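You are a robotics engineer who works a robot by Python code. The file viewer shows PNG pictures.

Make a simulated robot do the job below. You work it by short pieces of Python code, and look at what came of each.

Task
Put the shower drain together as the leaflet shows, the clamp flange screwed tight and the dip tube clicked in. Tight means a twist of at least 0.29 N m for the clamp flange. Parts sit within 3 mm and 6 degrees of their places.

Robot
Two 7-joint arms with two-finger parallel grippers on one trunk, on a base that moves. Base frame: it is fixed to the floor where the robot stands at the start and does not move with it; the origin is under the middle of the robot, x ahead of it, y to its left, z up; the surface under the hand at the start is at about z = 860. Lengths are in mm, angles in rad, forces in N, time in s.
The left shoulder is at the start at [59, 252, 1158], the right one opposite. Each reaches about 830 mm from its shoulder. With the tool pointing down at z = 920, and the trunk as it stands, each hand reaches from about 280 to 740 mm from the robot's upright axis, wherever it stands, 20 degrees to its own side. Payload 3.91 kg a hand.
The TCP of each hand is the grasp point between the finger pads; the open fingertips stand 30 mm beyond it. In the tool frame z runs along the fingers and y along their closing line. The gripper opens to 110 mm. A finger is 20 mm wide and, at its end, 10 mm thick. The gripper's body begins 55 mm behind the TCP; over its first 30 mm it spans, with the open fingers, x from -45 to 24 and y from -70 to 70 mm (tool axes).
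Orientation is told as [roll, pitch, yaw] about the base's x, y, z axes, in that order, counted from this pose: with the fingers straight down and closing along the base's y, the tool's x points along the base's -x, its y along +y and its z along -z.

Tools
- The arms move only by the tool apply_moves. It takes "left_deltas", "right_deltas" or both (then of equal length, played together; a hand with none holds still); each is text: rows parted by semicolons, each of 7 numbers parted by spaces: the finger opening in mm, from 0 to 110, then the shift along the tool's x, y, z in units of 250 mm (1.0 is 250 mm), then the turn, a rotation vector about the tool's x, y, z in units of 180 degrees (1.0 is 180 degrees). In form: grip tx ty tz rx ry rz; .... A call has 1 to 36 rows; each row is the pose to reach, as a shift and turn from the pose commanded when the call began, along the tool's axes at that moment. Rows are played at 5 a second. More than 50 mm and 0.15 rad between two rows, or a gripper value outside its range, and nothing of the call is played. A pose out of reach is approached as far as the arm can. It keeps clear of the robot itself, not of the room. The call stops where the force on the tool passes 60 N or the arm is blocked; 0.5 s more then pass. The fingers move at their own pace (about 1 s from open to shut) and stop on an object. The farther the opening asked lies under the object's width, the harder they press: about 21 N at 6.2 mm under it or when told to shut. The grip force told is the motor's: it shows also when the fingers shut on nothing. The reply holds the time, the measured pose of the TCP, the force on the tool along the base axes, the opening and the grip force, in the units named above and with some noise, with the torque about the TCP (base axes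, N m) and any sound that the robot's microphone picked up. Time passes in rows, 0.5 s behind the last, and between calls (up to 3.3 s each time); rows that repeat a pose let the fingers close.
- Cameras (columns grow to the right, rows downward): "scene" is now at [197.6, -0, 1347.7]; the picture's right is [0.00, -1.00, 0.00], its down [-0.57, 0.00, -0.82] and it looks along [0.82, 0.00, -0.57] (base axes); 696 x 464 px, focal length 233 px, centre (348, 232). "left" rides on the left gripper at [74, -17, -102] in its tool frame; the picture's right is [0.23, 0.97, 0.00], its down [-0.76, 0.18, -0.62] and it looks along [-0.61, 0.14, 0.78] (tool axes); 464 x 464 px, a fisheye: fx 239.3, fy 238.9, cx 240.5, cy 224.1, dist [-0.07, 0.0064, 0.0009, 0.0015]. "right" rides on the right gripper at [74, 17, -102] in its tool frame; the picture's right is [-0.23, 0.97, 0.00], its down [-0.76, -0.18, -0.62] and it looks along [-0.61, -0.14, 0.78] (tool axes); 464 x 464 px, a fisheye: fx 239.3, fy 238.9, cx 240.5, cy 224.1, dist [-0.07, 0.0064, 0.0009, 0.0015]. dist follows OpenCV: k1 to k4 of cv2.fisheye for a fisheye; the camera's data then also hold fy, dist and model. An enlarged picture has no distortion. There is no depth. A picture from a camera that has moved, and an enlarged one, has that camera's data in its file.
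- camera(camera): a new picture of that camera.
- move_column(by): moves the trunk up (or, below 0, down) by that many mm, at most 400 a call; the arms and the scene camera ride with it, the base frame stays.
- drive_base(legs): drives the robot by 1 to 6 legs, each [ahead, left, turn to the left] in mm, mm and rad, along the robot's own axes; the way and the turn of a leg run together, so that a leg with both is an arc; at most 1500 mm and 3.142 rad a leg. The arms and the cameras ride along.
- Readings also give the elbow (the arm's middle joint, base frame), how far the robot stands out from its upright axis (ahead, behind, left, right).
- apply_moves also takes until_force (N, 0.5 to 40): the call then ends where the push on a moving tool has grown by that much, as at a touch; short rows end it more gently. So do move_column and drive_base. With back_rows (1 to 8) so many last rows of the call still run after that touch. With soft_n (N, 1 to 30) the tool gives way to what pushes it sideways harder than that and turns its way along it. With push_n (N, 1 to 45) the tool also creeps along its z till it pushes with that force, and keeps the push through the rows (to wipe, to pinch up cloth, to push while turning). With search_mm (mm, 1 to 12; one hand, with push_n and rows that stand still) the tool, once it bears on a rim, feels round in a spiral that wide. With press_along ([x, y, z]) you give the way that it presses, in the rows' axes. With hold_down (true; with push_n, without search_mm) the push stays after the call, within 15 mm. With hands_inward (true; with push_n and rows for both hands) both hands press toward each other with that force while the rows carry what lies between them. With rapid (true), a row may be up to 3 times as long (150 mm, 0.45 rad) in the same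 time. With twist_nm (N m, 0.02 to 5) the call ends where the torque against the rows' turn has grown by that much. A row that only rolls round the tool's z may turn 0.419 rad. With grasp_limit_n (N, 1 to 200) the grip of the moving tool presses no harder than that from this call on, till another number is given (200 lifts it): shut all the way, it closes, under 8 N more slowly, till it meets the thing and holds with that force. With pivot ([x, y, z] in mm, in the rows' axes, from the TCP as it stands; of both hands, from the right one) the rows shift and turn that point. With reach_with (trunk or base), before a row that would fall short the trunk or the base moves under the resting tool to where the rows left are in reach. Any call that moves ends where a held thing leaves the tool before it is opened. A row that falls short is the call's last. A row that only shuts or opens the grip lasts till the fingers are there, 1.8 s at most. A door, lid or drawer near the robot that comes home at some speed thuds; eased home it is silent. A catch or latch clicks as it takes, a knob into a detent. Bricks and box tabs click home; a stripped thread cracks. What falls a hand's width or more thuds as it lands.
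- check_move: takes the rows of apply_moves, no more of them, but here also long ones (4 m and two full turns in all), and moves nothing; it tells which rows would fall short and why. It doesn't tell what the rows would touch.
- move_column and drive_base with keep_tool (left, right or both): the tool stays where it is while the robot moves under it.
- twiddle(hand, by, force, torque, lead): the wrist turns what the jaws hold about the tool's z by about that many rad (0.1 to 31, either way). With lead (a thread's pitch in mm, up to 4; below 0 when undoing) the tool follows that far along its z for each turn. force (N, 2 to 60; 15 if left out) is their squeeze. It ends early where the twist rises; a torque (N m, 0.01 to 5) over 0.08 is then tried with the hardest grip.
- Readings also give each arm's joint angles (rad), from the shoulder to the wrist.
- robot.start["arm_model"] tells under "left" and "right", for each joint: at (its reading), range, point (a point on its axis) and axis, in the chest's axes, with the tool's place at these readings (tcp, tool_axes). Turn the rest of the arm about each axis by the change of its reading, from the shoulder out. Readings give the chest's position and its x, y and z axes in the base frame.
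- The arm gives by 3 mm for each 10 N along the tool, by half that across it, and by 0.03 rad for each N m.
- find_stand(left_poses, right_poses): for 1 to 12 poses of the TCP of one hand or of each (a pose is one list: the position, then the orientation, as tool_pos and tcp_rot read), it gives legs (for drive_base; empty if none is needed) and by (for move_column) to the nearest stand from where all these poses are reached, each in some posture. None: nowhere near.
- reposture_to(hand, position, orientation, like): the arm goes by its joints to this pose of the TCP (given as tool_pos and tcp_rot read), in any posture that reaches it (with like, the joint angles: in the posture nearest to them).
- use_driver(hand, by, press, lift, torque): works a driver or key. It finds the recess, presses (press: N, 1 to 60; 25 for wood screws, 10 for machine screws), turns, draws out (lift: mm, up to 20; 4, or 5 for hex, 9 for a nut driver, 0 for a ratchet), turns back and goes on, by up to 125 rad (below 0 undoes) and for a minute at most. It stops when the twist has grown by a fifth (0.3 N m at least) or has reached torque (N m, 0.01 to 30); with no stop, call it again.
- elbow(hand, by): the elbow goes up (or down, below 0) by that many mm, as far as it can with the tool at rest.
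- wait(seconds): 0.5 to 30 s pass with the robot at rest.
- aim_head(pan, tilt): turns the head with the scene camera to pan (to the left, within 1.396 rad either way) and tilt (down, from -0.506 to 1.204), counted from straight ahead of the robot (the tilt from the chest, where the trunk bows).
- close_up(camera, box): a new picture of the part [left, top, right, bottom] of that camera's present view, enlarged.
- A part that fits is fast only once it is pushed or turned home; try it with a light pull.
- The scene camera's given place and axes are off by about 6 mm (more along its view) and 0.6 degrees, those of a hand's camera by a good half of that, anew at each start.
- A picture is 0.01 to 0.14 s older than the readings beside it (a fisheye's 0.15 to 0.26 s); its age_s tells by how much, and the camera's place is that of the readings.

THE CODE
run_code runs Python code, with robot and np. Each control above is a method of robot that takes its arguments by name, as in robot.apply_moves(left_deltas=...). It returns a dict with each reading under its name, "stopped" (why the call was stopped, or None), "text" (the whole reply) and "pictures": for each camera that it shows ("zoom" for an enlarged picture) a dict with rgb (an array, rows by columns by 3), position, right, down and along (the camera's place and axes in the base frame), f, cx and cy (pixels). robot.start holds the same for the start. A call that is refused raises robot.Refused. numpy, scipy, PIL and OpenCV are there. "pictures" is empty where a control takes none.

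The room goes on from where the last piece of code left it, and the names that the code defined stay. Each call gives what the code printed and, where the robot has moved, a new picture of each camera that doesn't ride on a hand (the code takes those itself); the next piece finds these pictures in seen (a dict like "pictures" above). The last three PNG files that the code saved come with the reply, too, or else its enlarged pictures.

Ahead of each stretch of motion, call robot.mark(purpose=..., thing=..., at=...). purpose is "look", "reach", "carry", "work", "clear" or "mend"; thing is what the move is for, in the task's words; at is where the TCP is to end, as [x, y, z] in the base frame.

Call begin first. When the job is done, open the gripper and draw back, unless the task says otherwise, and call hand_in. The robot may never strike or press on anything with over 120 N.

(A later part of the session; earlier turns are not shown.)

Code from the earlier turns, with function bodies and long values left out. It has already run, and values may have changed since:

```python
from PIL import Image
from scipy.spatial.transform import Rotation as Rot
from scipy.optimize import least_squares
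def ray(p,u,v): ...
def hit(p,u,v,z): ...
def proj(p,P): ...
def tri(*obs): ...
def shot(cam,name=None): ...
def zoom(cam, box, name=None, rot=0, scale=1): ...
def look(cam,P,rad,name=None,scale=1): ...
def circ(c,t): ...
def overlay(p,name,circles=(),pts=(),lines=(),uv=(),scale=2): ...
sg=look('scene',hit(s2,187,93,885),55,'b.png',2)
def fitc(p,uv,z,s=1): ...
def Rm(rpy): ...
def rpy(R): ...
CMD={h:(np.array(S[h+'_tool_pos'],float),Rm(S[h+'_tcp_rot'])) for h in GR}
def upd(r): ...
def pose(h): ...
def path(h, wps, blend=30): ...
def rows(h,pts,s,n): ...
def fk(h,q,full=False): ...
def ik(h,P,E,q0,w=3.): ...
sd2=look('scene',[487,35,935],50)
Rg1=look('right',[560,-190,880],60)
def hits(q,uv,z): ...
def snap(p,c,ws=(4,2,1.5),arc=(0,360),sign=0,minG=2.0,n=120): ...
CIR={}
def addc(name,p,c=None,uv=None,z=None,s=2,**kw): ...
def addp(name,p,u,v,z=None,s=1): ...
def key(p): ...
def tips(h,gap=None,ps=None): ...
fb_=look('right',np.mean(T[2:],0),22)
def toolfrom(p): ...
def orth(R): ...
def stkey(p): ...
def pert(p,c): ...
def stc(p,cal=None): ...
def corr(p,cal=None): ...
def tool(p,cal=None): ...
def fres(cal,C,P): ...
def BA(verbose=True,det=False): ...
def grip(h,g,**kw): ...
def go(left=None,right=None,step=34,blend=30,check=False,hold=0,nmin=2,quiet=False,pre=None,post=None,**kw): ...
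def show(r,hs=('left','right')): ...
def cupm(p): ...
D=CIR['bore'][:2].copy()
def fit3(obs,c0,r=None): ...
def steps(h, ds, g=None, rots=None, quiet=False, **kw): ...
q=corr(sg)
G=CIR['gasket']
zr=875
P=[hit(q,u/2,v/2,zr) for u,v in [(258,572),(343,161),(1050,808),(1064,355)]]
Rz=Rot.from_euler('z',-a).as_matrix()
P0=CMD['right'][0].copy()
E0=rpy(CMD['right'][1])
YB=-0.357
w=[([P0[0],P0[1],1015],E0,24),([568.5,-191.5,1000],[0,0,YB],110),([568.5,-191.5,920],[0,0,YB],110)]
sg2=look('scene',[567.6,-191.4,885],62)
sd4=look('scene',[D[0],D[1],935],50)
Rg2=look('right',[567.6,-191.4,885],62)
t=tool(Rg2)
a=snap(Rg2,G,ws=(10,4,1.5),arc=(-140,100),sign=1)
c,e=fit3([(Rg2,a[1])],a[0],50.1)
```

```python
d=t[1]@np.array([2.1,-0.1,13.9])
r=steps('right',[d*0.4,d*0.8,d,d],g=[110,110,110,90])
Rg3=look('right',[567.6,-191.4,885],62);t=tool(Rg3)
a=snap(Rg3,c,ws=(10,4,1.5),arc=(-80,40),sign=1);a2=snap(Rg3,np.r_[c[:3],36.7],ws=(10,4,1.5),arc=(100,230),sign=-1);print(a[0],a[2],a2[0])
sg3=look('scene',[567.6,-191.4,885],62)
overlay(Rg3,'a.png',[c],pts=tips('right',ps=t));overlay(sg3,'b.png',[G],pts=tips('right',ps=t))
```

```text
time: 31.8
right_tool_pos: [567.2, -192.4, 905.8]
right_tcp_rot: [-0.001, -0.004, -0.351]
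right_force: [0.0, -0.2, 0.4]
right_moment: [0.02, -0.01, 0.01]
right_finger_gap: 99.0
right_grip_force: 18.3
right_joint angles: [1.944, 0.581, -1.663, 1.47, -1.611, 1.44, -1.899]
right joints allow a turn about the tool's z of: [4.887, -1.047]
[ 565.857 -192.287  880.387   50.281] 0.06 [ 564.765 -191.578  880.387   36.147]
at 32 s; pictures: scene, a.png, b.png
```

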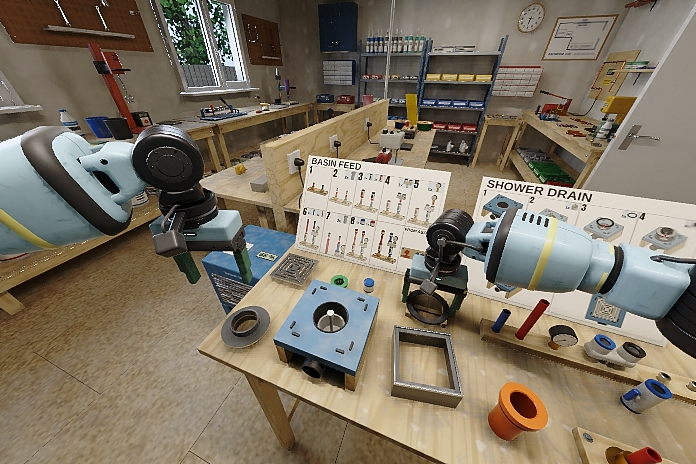

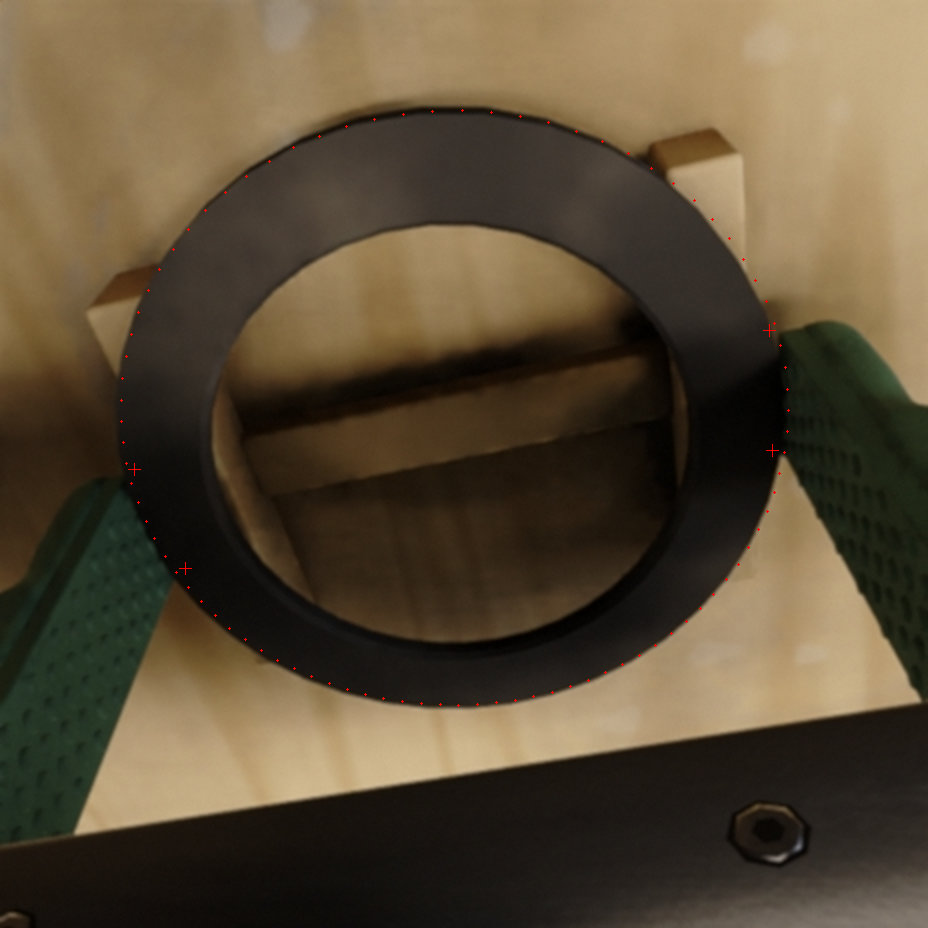

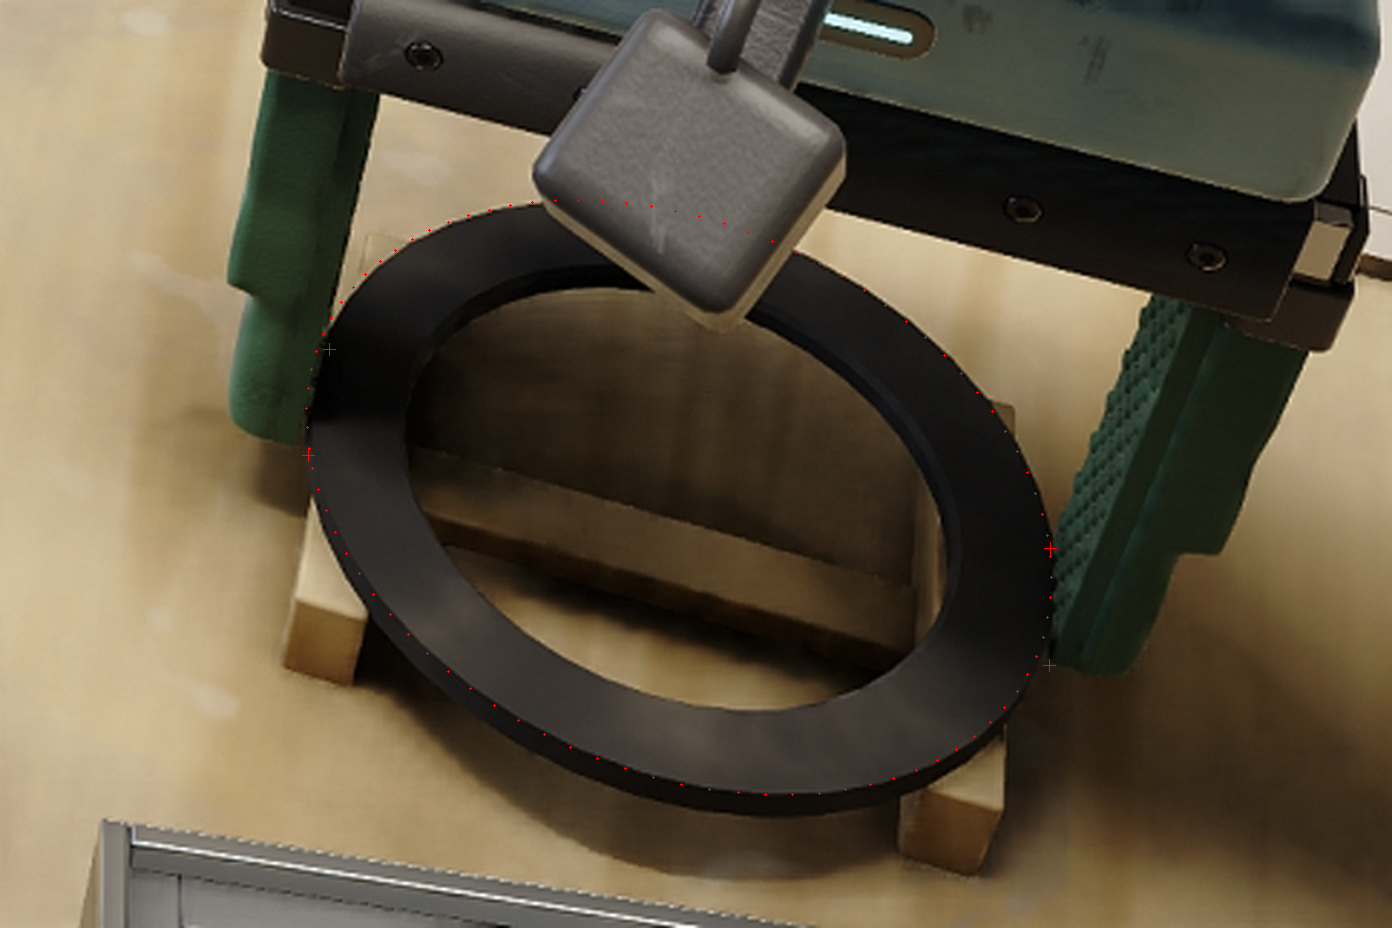

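```python
CMD['right']=pose('right');P0=CMD['right'][0].copy();E=[0,0,YB]
robot.mark(purpose='carry',thing='gasket',at=[491.3,35,968])
w=[([P0[0],P0[1],1003],E,90),([491.3,34.8,1003],E,90),([491.3,34.8,977],E,90)]
r=go(right=w,blend=35,step=22,hold=2)
Rd2=look('right',[D[0],D[1],948],60);Ld3=look('left',[D[0],D[1],948],46);sd5=look('scene',[D[0],D[1],948],58)
t=pose('right');print(t[0],rpy(t[1]))
cs=[CIR['bore'],np.r_[t[0]+t[1]@[0,0,25.5],50.1]]
overlay(Rd2,'a.png',cs);overlay(Ld3,'b.png',cs);overlay(sd5,'c.png',cs)
```

```text
time: 35.5
right_tool_pos: [490.3, 36.3, 976.7]
right_tcp_rot: [0.003, 0.007, -0.359]
right_force: [-0.7, -0.1, -0.6]
right_mean force: [-0.54, -0.16, -0.14]
right_moment: [0.0, -0.01, 0.03]
right_finger_gap: 99.0
right_grip_force: 18.6
right_joint angles: [2.058, 0.103, -1.616, 1.443, -1.504, 1.534, -1.445]
right joints allow a turn about the tool's z of: [4.712, -1.571]
[490.3  36.3 976.7] [ 0.003  0.007 -0.359]
at 36 s; pictures: scene, a.png, b.png, c.png
```

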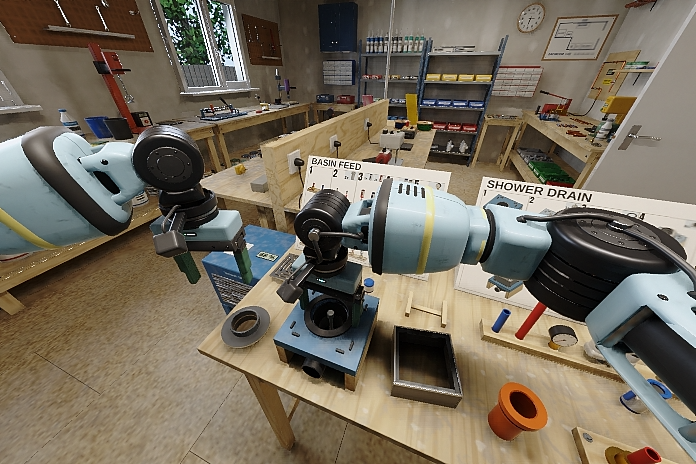

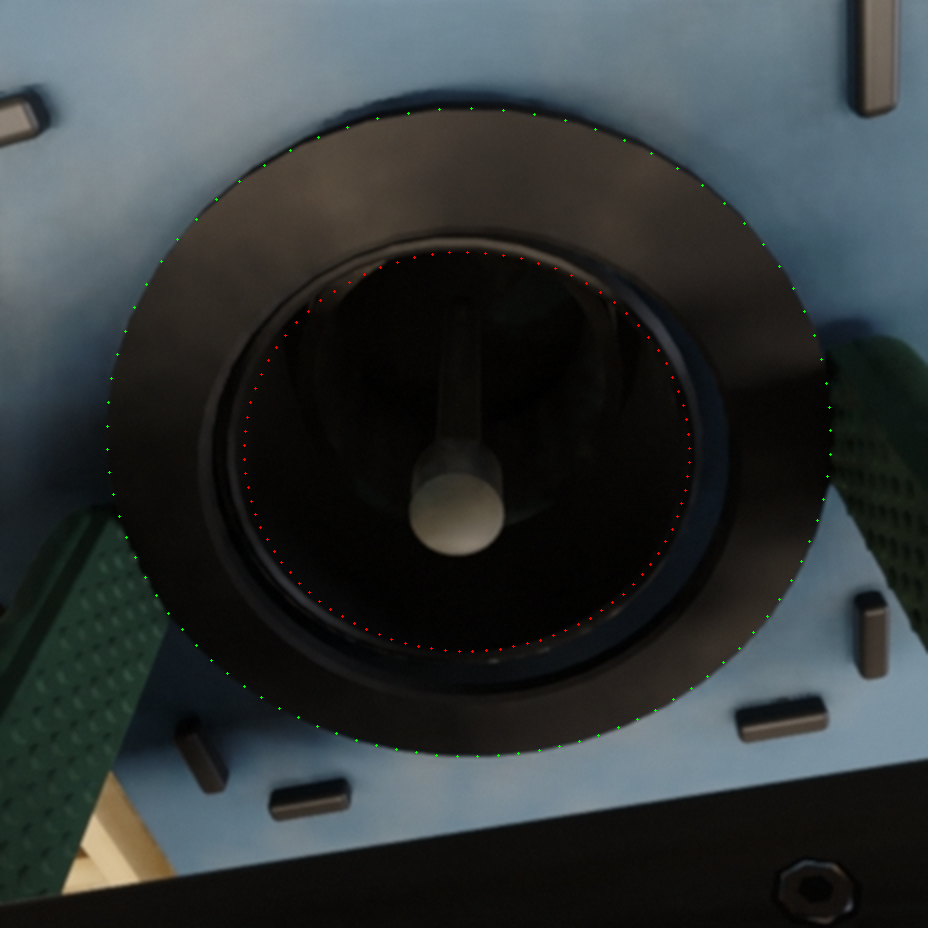

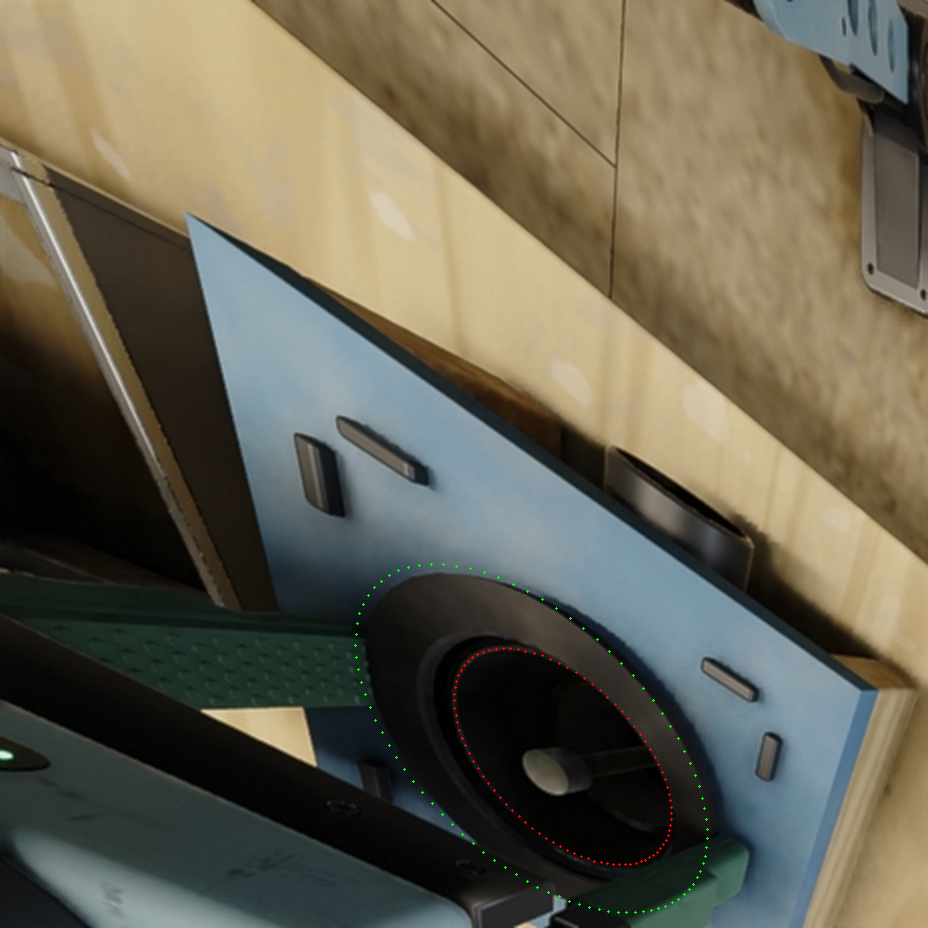

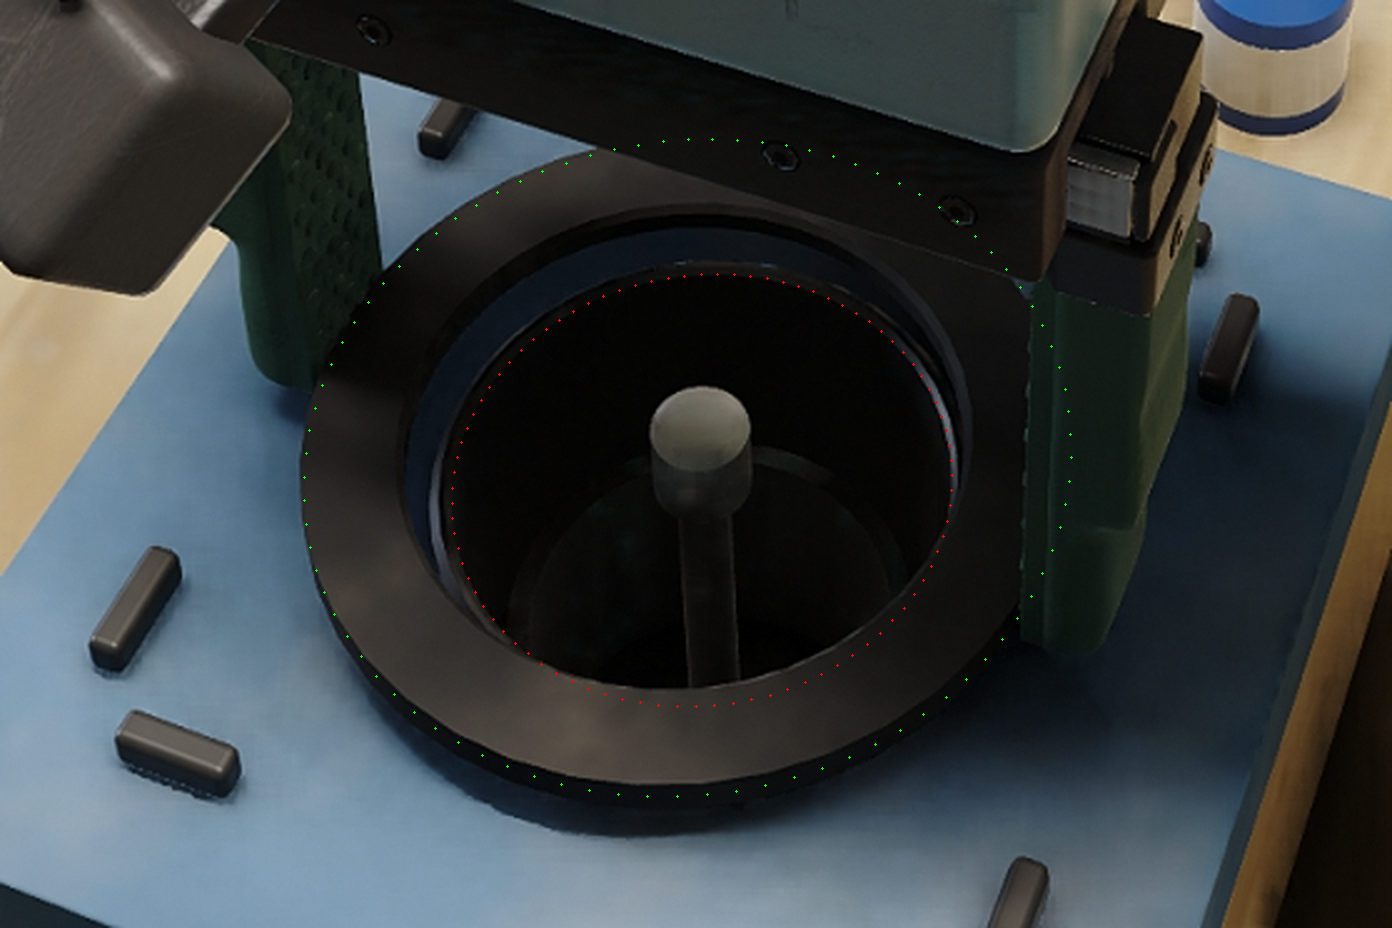

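```python
def relm(p,cg,arcg,cb,arcb,signg=0,signb=1,wg=(6,3,1.5),wb=(3,1.5),zs=(0,)):
    b=snap(p,cb,ws=wb,arc=arcb,sign=signb);g=snap(p,cg,ws=wg,arc=arcg,sign=signg)
    print(p['cam'],'target',b[0],b[2],'part',g[0],g[2])
    for dz in zs:
        c=fitc(p,g[1],cg[2]+dz)[0];print('    dz',dz,'offset',(c-b[0])[:2].round(2),'r',c[3].round(2))
    return g,b
g=relm(Rd2,cs[1],(-95,50),CIR['bore'],(0,360),signg=1,zs=(-1,0,1))
g=relm(Rd2,cs[1],(80,240),CIR['bore'],(0,360),signg=-1,zs=(0,),wg=(2,1.5))
g=relm(Ld3,cs[1]+[1,1,0,0],(90,250),CIR['bore'],(90,330),signg=1,zs=(-1,0,1))
g=relm(sd5,cs[1]+[1.5,0,0,0],(85,235),CIR['bore'],(-90,110),signg=-1,zs=(-1,0,1),wg=(3,1.5))
```

```text
right target [490.656  34.496 941.08   33.654] 0.11 part [489.926  36.757 951.201  50.54 ] 0.07
    dz -1 offset [-0.26  1.94] r 50.95
    dz 0 offset [-0.74  2.27] r 50.55
    dz 1 offset [-1.21  2.59] r 50.15
right target [490.656  34.496 941.08   33.654] 0.11 part [490.542  36.374 951.201  50.321] 0.07
    dz 0 offset [-0.1   1.88] r 50.33
left target [491.201  35.283 941.08   32.537] 0.09 part [494.709  40.141 951.201  53.738] 0.14
    dz -1 offset [3.85 3.99] r 54.0
    dz 0 offset [3.51 4.83] r 53.74
    dz 1 offset [3.18 5.67] r 53.47
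scene target [491.374  35.275 941.08   33.214] 0.06 part [491.826  37.031 951.201  50.26 ] 0.06
    dz -1 offset [1.22 1.85] r 50.42
    dz 0 offset [0.48 1.76] r 50.29
    dz 1 offset [-0.25  1.68] r 50.16
at 36 s; pictures: none, as the robot has not moved
```

```python
zs=[1,2.5,4,5.5,7,8,9,10,11,12,13,14]
r=steps('right',[[0,-1.8*min(1,z/2.5),-z] for z in zs],rots=[[-0.003,-0.007,0]]*len(zs),until_force=4)
Rd3=look('right',[D[0],D[1],942],60);sd6=look('scene',[D[0],D[1],942],58)
cs=[CIR['bore'],[D[0],D[1],942,50.1]]
overlay(Rd3,'a.png',cs);overlay(sd6,'c.png',cs)
```

```text
time: 37.6
right_tool_pos: [490.9, 34.7, 971.2]
right_tcp_rot: [-0.002, -0.006, -0.36]
right_force: [-0.2, -0.1, 0.0]
right_moment: [0.03, -0.04, -0.02]
right_finger_gap: 99.0
right_grip_force: 18.2
right_joint angles: [2.053, 0.108, -1.627, 1.454, -1.52, 1.529, -1.438]
right joints allow a turn about the tool's z of: [4.363, -1.571]
stopped in row 8 (right hand): the force on the tool changed by as much as was asked; the commanded pose now lies on the row's line, as far along as the tool got
at 38 s; pictures: scene, a.png, c.png
```

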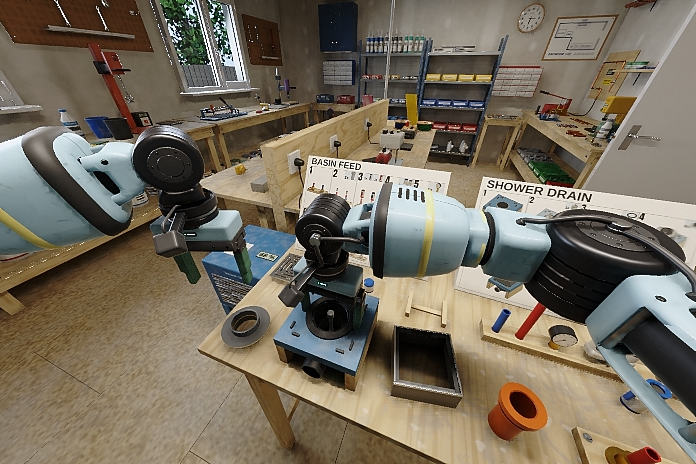

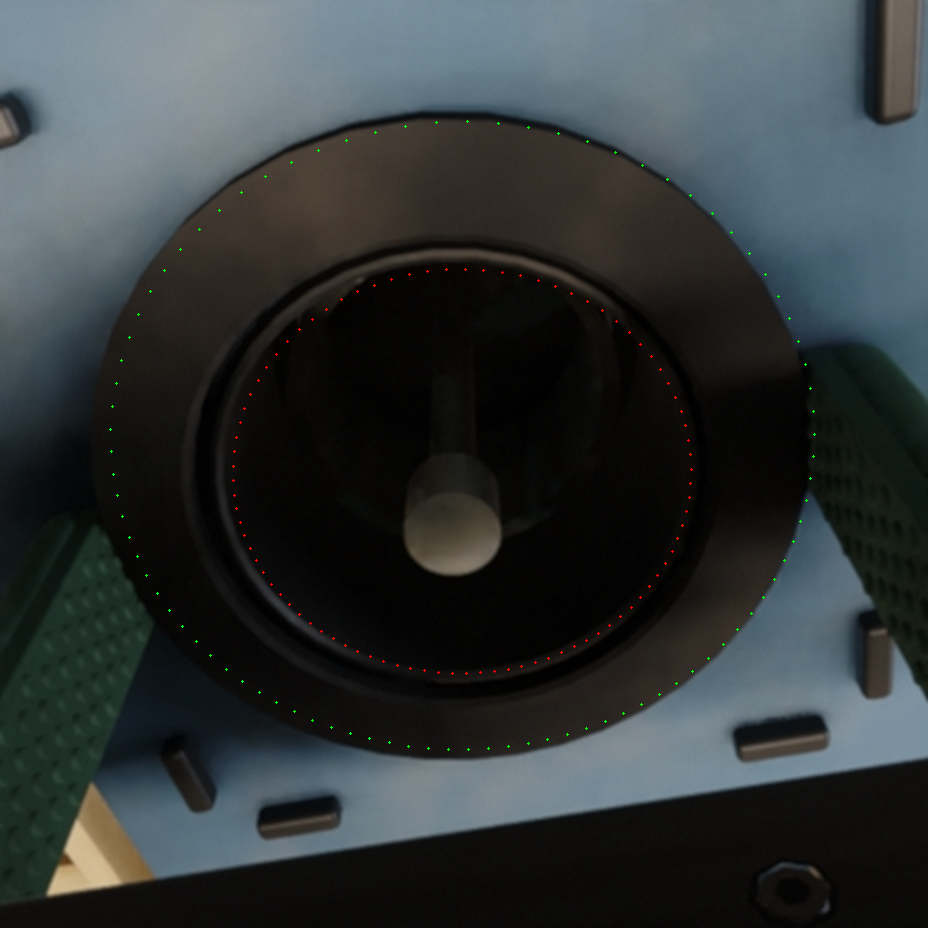

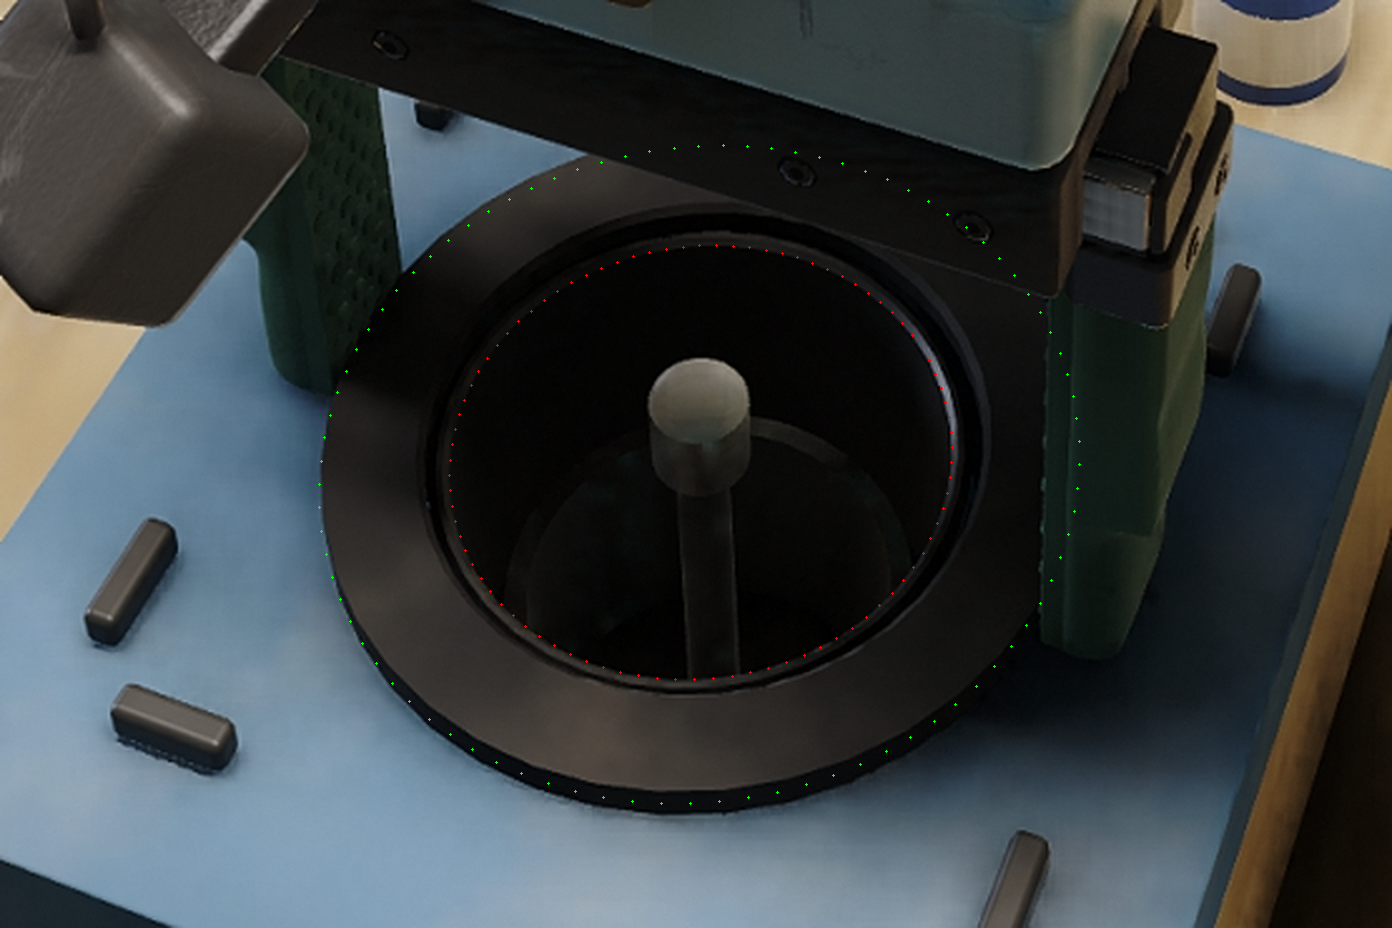

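```python
Ld4=look('left',[D[0],D[1],942],40)
cg=np.array([D[0],D[1],944.5,50.1])
g1=relm(sd6,cg,(85,235),CIR['bore'],(0,360),signg=-1,zs=(-2,-1,0,1),wg=(2,1.5))
g1b=relm(sd6,cg,(20,50),CIR['bore'],(0,360),signg=1,zs=(0,),wg=(2,1.5))
g2=relm(sd6,cg-[0,0,4.5,0],(125,205),CIR['bore'],(0,360),signg=1,zs=(-2,-1,0),wg=(2,1.5))
g3=relm(Rd3,cg+[-0.7,-0.7,0,0],(-70,50),CIR['bore'],(150,360),signg=1,zs=(-2,-1,0,1))
def zfor(p,uv,c):
    f=lambda z:np.hypot(*(hits(corr(p),uv,z[0])[:,:2]-c[:2]).T)-c[3]
    return least_squares(f,[c[2]]).x
print('z top if centred',zfor(sd6,g1[0][1],cg),zfor(sd6,g1b[0][1],cg),'bottom',zfor(sd6,g2[0][1],cg))
def bright(p,name,gam=0.5,scale=2):
    im=(255*(p['rgb']/255.)**gam).astype(np.uint8);Image.fromarray(im).resize((im.shape[1]*scale,im.shape[0]*scale),Image.LANCZOS).save(name)
bright(look('left',[470,75,942],28),'a.png');bright(look('scene',[460,0,942],30),'b.png');bright(Rd3,'c.png')
```

```text
scene target [491.36   35.265 941.08   33.22 ] 0.06 part [491.569  34.674 944.5    50.157] 0.06
    dz -2 offset [ 1.65 -0.43] r 50.4
    dz -1 offset [ 0.93 -0.51] r 50.28
    dz 0 offset [ 0.2  -0.59] r 50.15
    dz 1 offset [-0.52 -0.67] r 50.03
scene target [491.36   35.265 941.08   33.22 ] 0.06 part [491.573  34.714 944.5    49.991] 0.05
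    dz 0 offset [ 0.6  -0.28] r 49.52
scene target [491.36   35.265 941.08   33.22 ] 0.06 part [491.314  34.534 940.     50.253] 0.06
    dz -2 offset [ 1.38 -0.57] r 50.5
    dz -1 offset [ 0.67 -0.65] r 50.38
    dz 0 offset [-0.05 -0.73] r 50.25
right target [490.49   34.314 941.08   32.998] 0.07 part [490.088  33.935 944.5    50.613] 0.06
    dz -2 offset [ 0.59 -1.05] r 51.42
    dz -1 offset [ 0.09 -0.72] r 51.02
    dz 0 offset [-0.4  -0.38] r 50.61
    dz 1 offset [-0.89 -0.04] r 50.21
z top if centred [944.631] [944.184] bottom [939.713]
at 38 s; pictures: a.png, b.png, c.png
```

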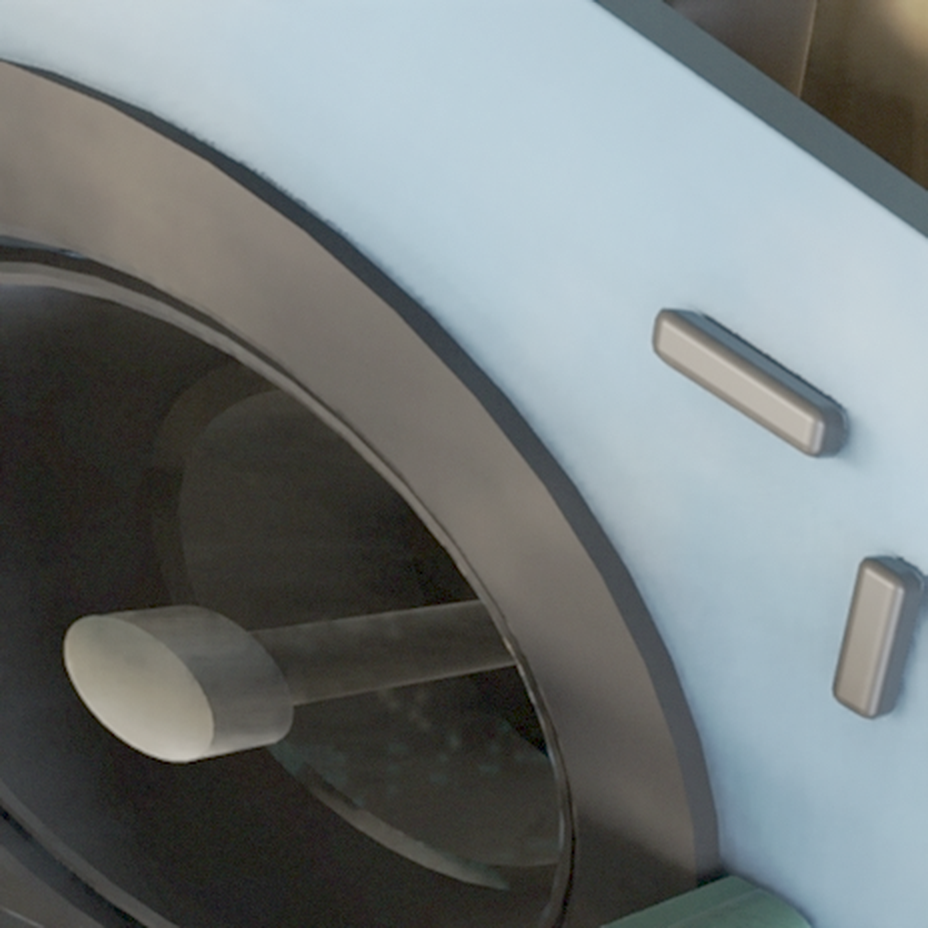

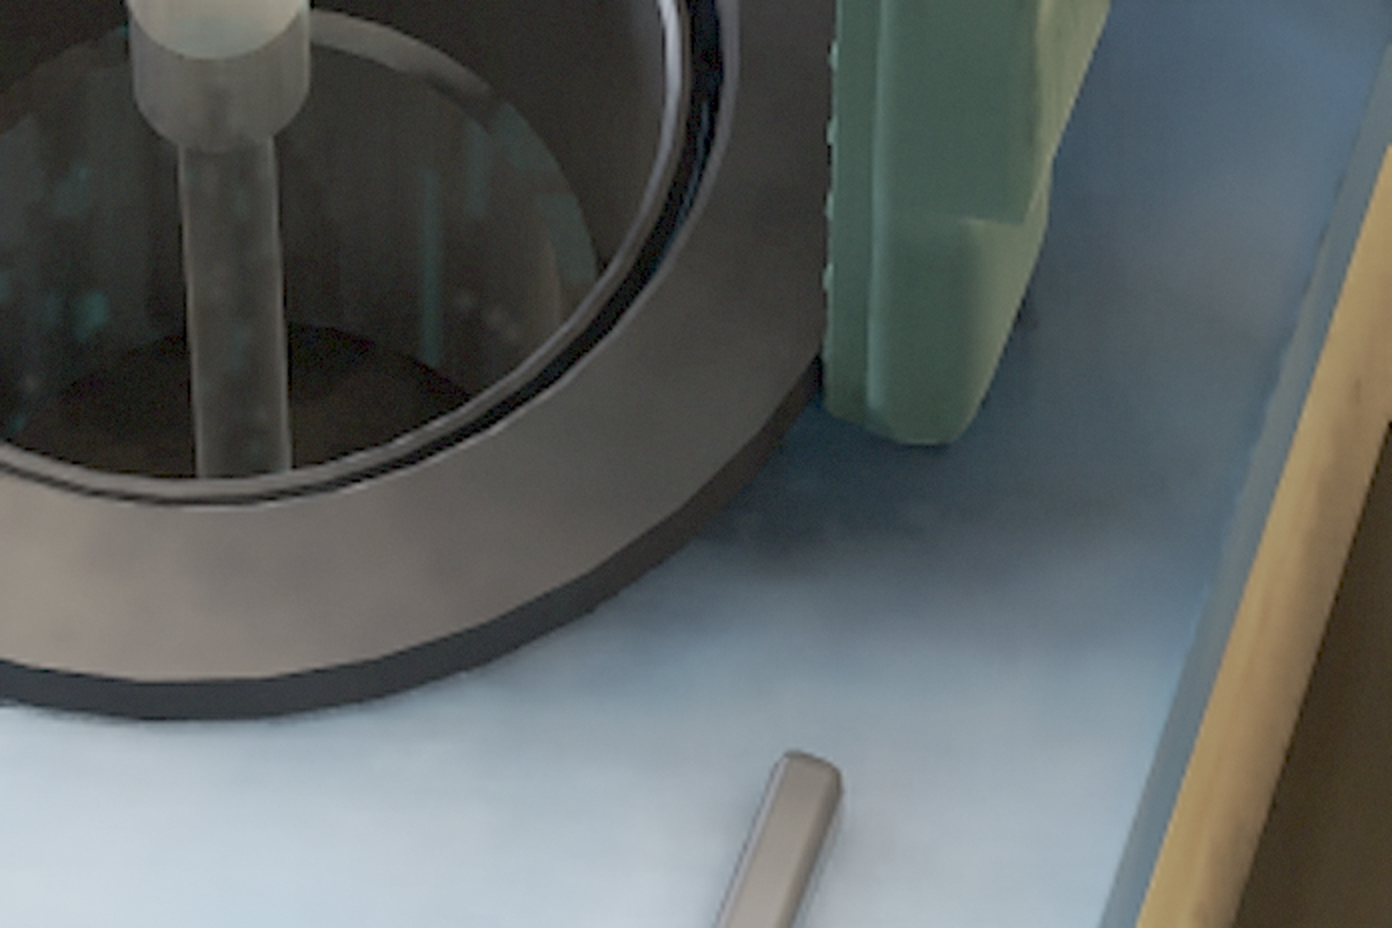

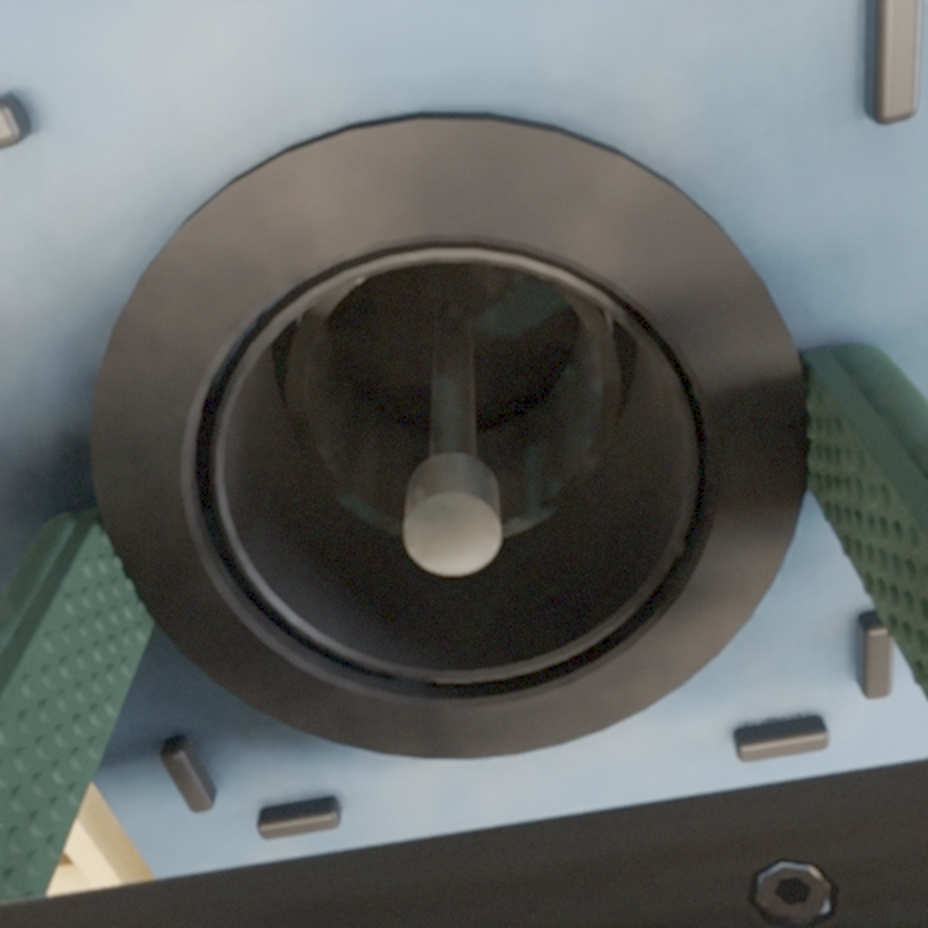

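```python
P0=CMD['right'][0].copy();E0=rpy(CMD['right'][1])
robot.mark(purpose='clear',thing='gasket',at=[P0[0],P0[1],1020])
r=grip('right',108)
w=[([P0[0],P0[1],1030],E0,108),([343,-256,1030],[0,0,-0.2],80),([343,-256,995],[0,0,-0.2],78)]
c=go(right=w,blend=35,check=True)
if 'every row' in c['text']:
    robot.mark(purpose='reach',thing='dip tube',at=[343,-256,995])
    r=go(right=w,blend=35,step=30)
    sd7=look('scene',[D[0],D[1],942],58);overlay(sd7,'a.png',[CIR['bore'],[D[0],D[1],943,50.1]])
    g=relm(sd7,np.array([D[0],D[1],943,50.1]),(-90,90),CIR['bore'],(0,360),signg=1,zs=(-1,0,1),wg=(2,1.5))
    g=relm(sd7,np.array([D[0],D[1],943,50.1]),(110,250),CIR['bore'],(0,360),signg=-1,zs=(0,),wg=(2,1.5))
    sf2=look('scene',[512,226.5,880],58);bright(sf2,'b.png',0.6)
```

```text
12 rows: every row is in reach
time: 41.4
right_tool_pos: [344.6, -257.6, 992.8]
right_tcp_rot: [0.005, 0.0, -0.2]
right_force: [0.2, -0.4, -0.2]
right_moment: [0.03, -0.01, -0.02]
right_finger_gap: 79.2
right_grip_force: 0.0
right_joint angles: [2.093, 1.141, -1.567, 2.407, -1.484, 1.595, -1.676]
right joints allow a turn about the tool's z of: [4.712, -1.222]
scene target [491.129  35.343 941.08   33.434] 0.08 part [491.959  34.799 943.     50.256] 0.06
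    dz -1 offset [ 1.55 -0.46] r 50.38
    dz 0 offset [ 0.83 -0.54] r 50.26
    dz 1 offset [ 0.11 -0.62] r 50.13
scene target [491.129  35.343 941.08   33.434] 0.08 part [492.203  34.728 943.     50.27 ] 0.05
    dz 0 offset [ 1.13 -0.6 ] r 50.32
at 41 s; pictures: scene, a.png, b.png
```

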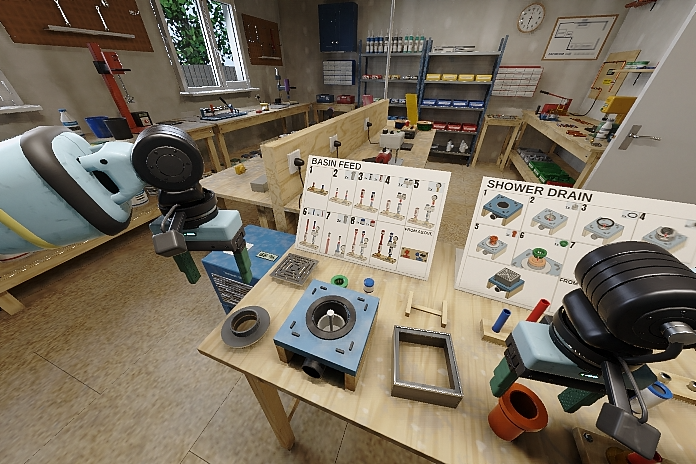

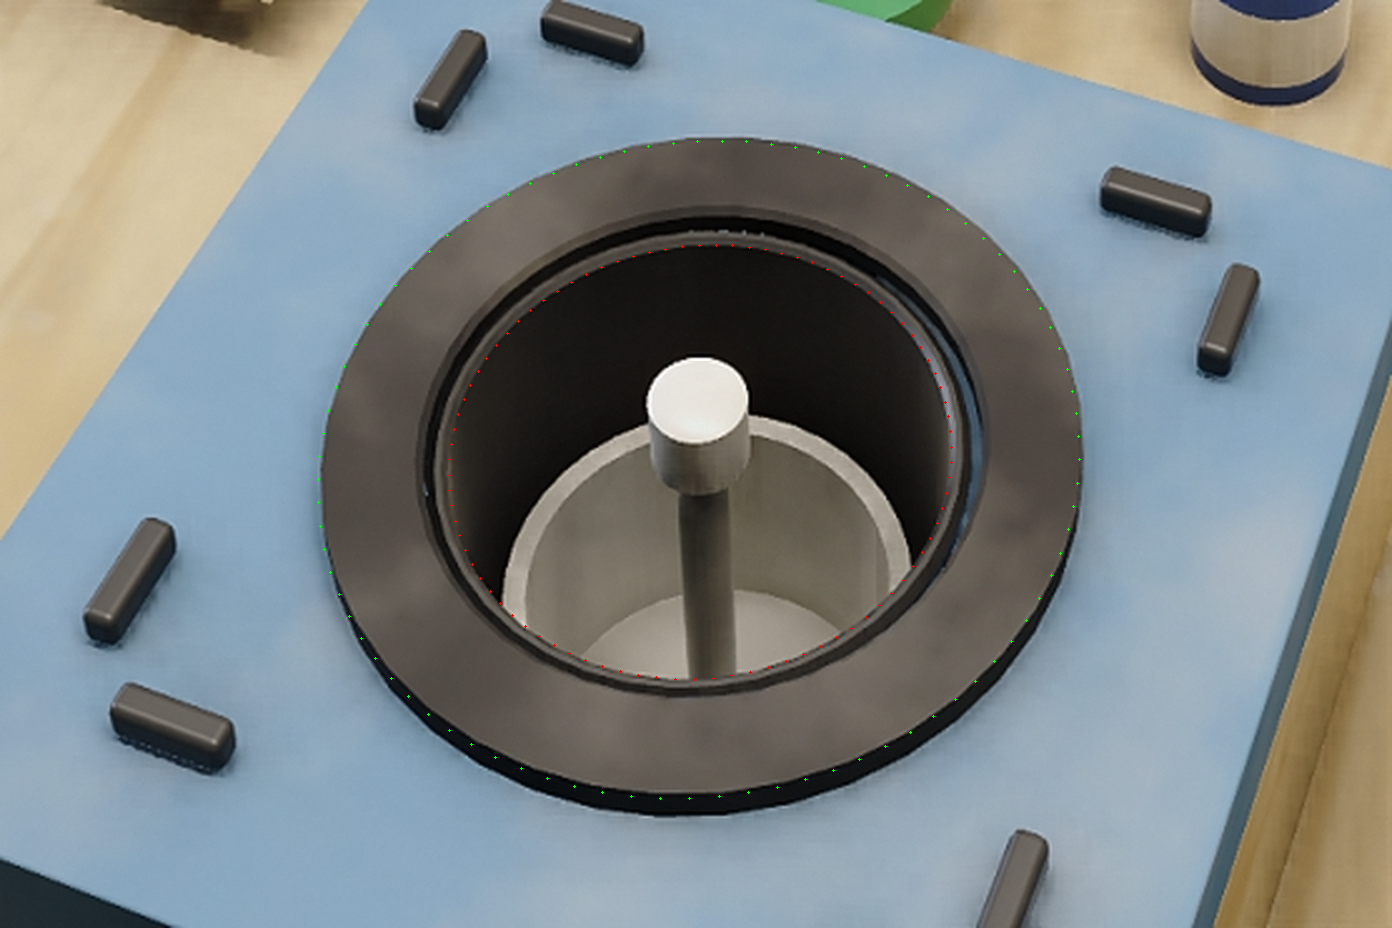

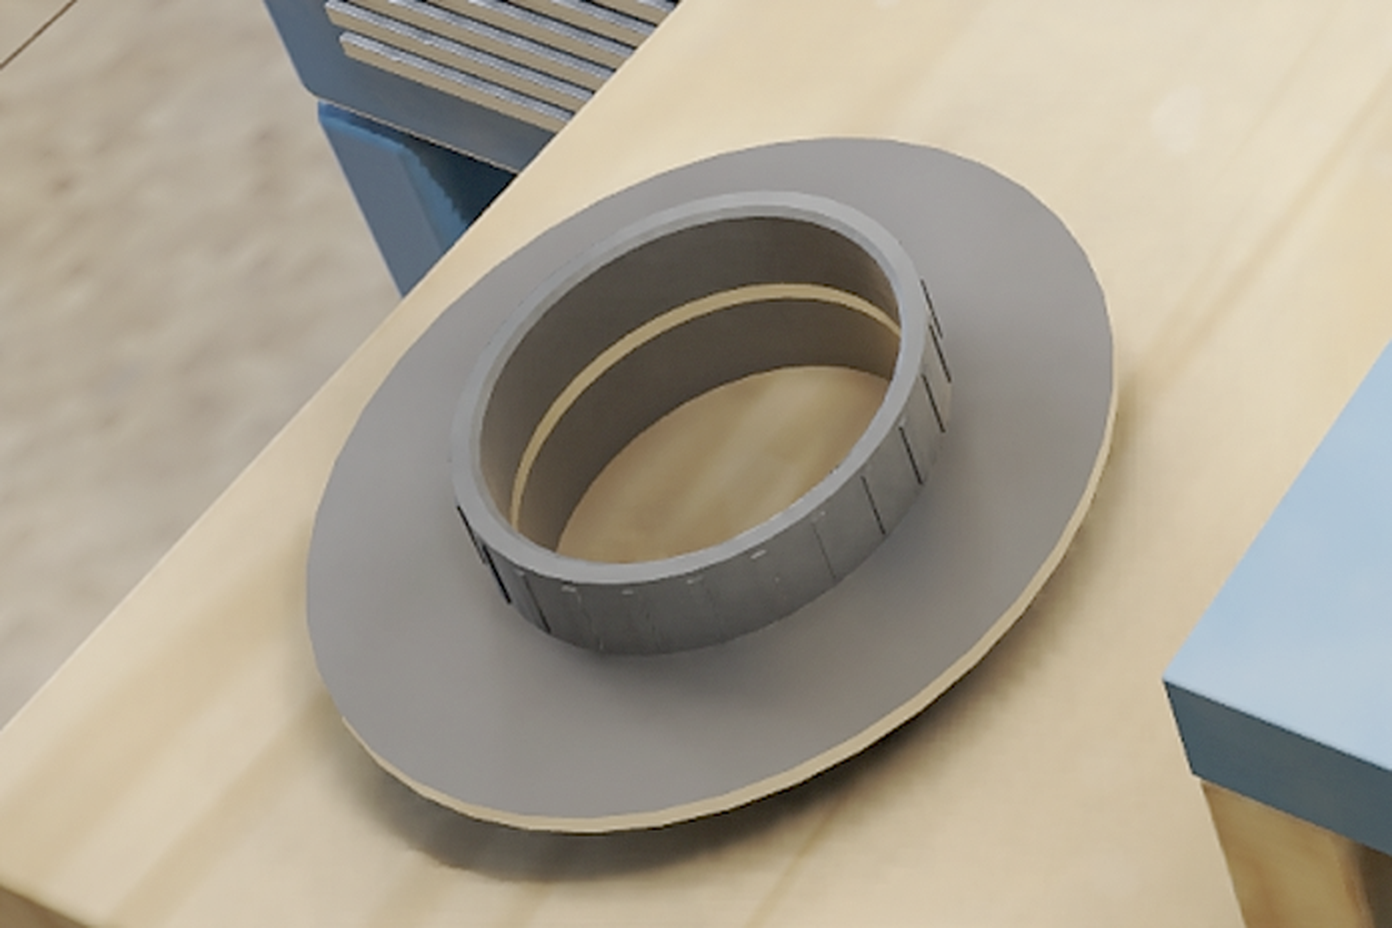

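```python
def anchor(h):
    a=tool(shot(h));b=pose(h);CMD[h]=((a[0]+b[0])/2,orth(a[1]+b[1]));return CMD[h]
Lf2=look('left',[512,226.5,885],62);t=tool(Lf2)
a=snap(Lf2,CIR['collar'],ws=(6,2,1.5));b=snap(Lf2,CIR['plate'],ws=(6,2,1.5));print(t[0],a[0],b[0])
CMD['left']=t;F=(a[0][:2]+b[0][:2])/2
robot.mark(purpose='reach',thing='clamp flange',at=[F[0],F[1],911])
E=[0,0,0.3]
r=go(left=[([F[0],F[1],970],E,80),([F[0],F[1],914],E,78)],step=22,hold=2)
Lf3=look('left',[512,226.5,885],60);t=tool(Lf3)
a=snap(Lf3,CIR['plate'],ws=(10,3,1.5),arc=(120,280));c,e=fit3([(Lf3,np.r_[a[1],snap(Lf3,a[0],ws=(3,1.5),arc=(-20,50))[1]])],a[0],51.05);print(c,e,'in tool',t[1].T@(c[:3]-t[0]),rpy(t[1]))
overlay(Lf3,'a.png',[c,c+[0,0,16.1,-21.5]],pts=tips('left',ps=t))
```

```text
[ 501.273  229.267 1059.541] [512.424 227.02  894.324  29.523] [512.385 227.074 878.245  51.038]
time: 43.2
left_tool_pos: [511.5, 225.4, 915.2]
left_tcp_rot: [0.002, 0.004, 0.297]
left_force: [-0.3, -0.6, -0.9]
left_mean force: [0.4, 0.1, -0.1]
left_moment: [0.0, 0.0, 0.0]
left_finger_gap: 78.0
left_grip_force: 0.1
left_joint angles: [1.909, 0.773, -1.597, 1.749, 1.491, -1.494, 1.276]
left joints allow a turn about the tool's z of: [4.189, -1.745]
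[512.114 227.612 879.982  51.05 ] 0.07 in tool [-0.333 -0.727 35.92 ] [0.001 0.001 0.296]
at 43 s; pictures: scene, a.png
```

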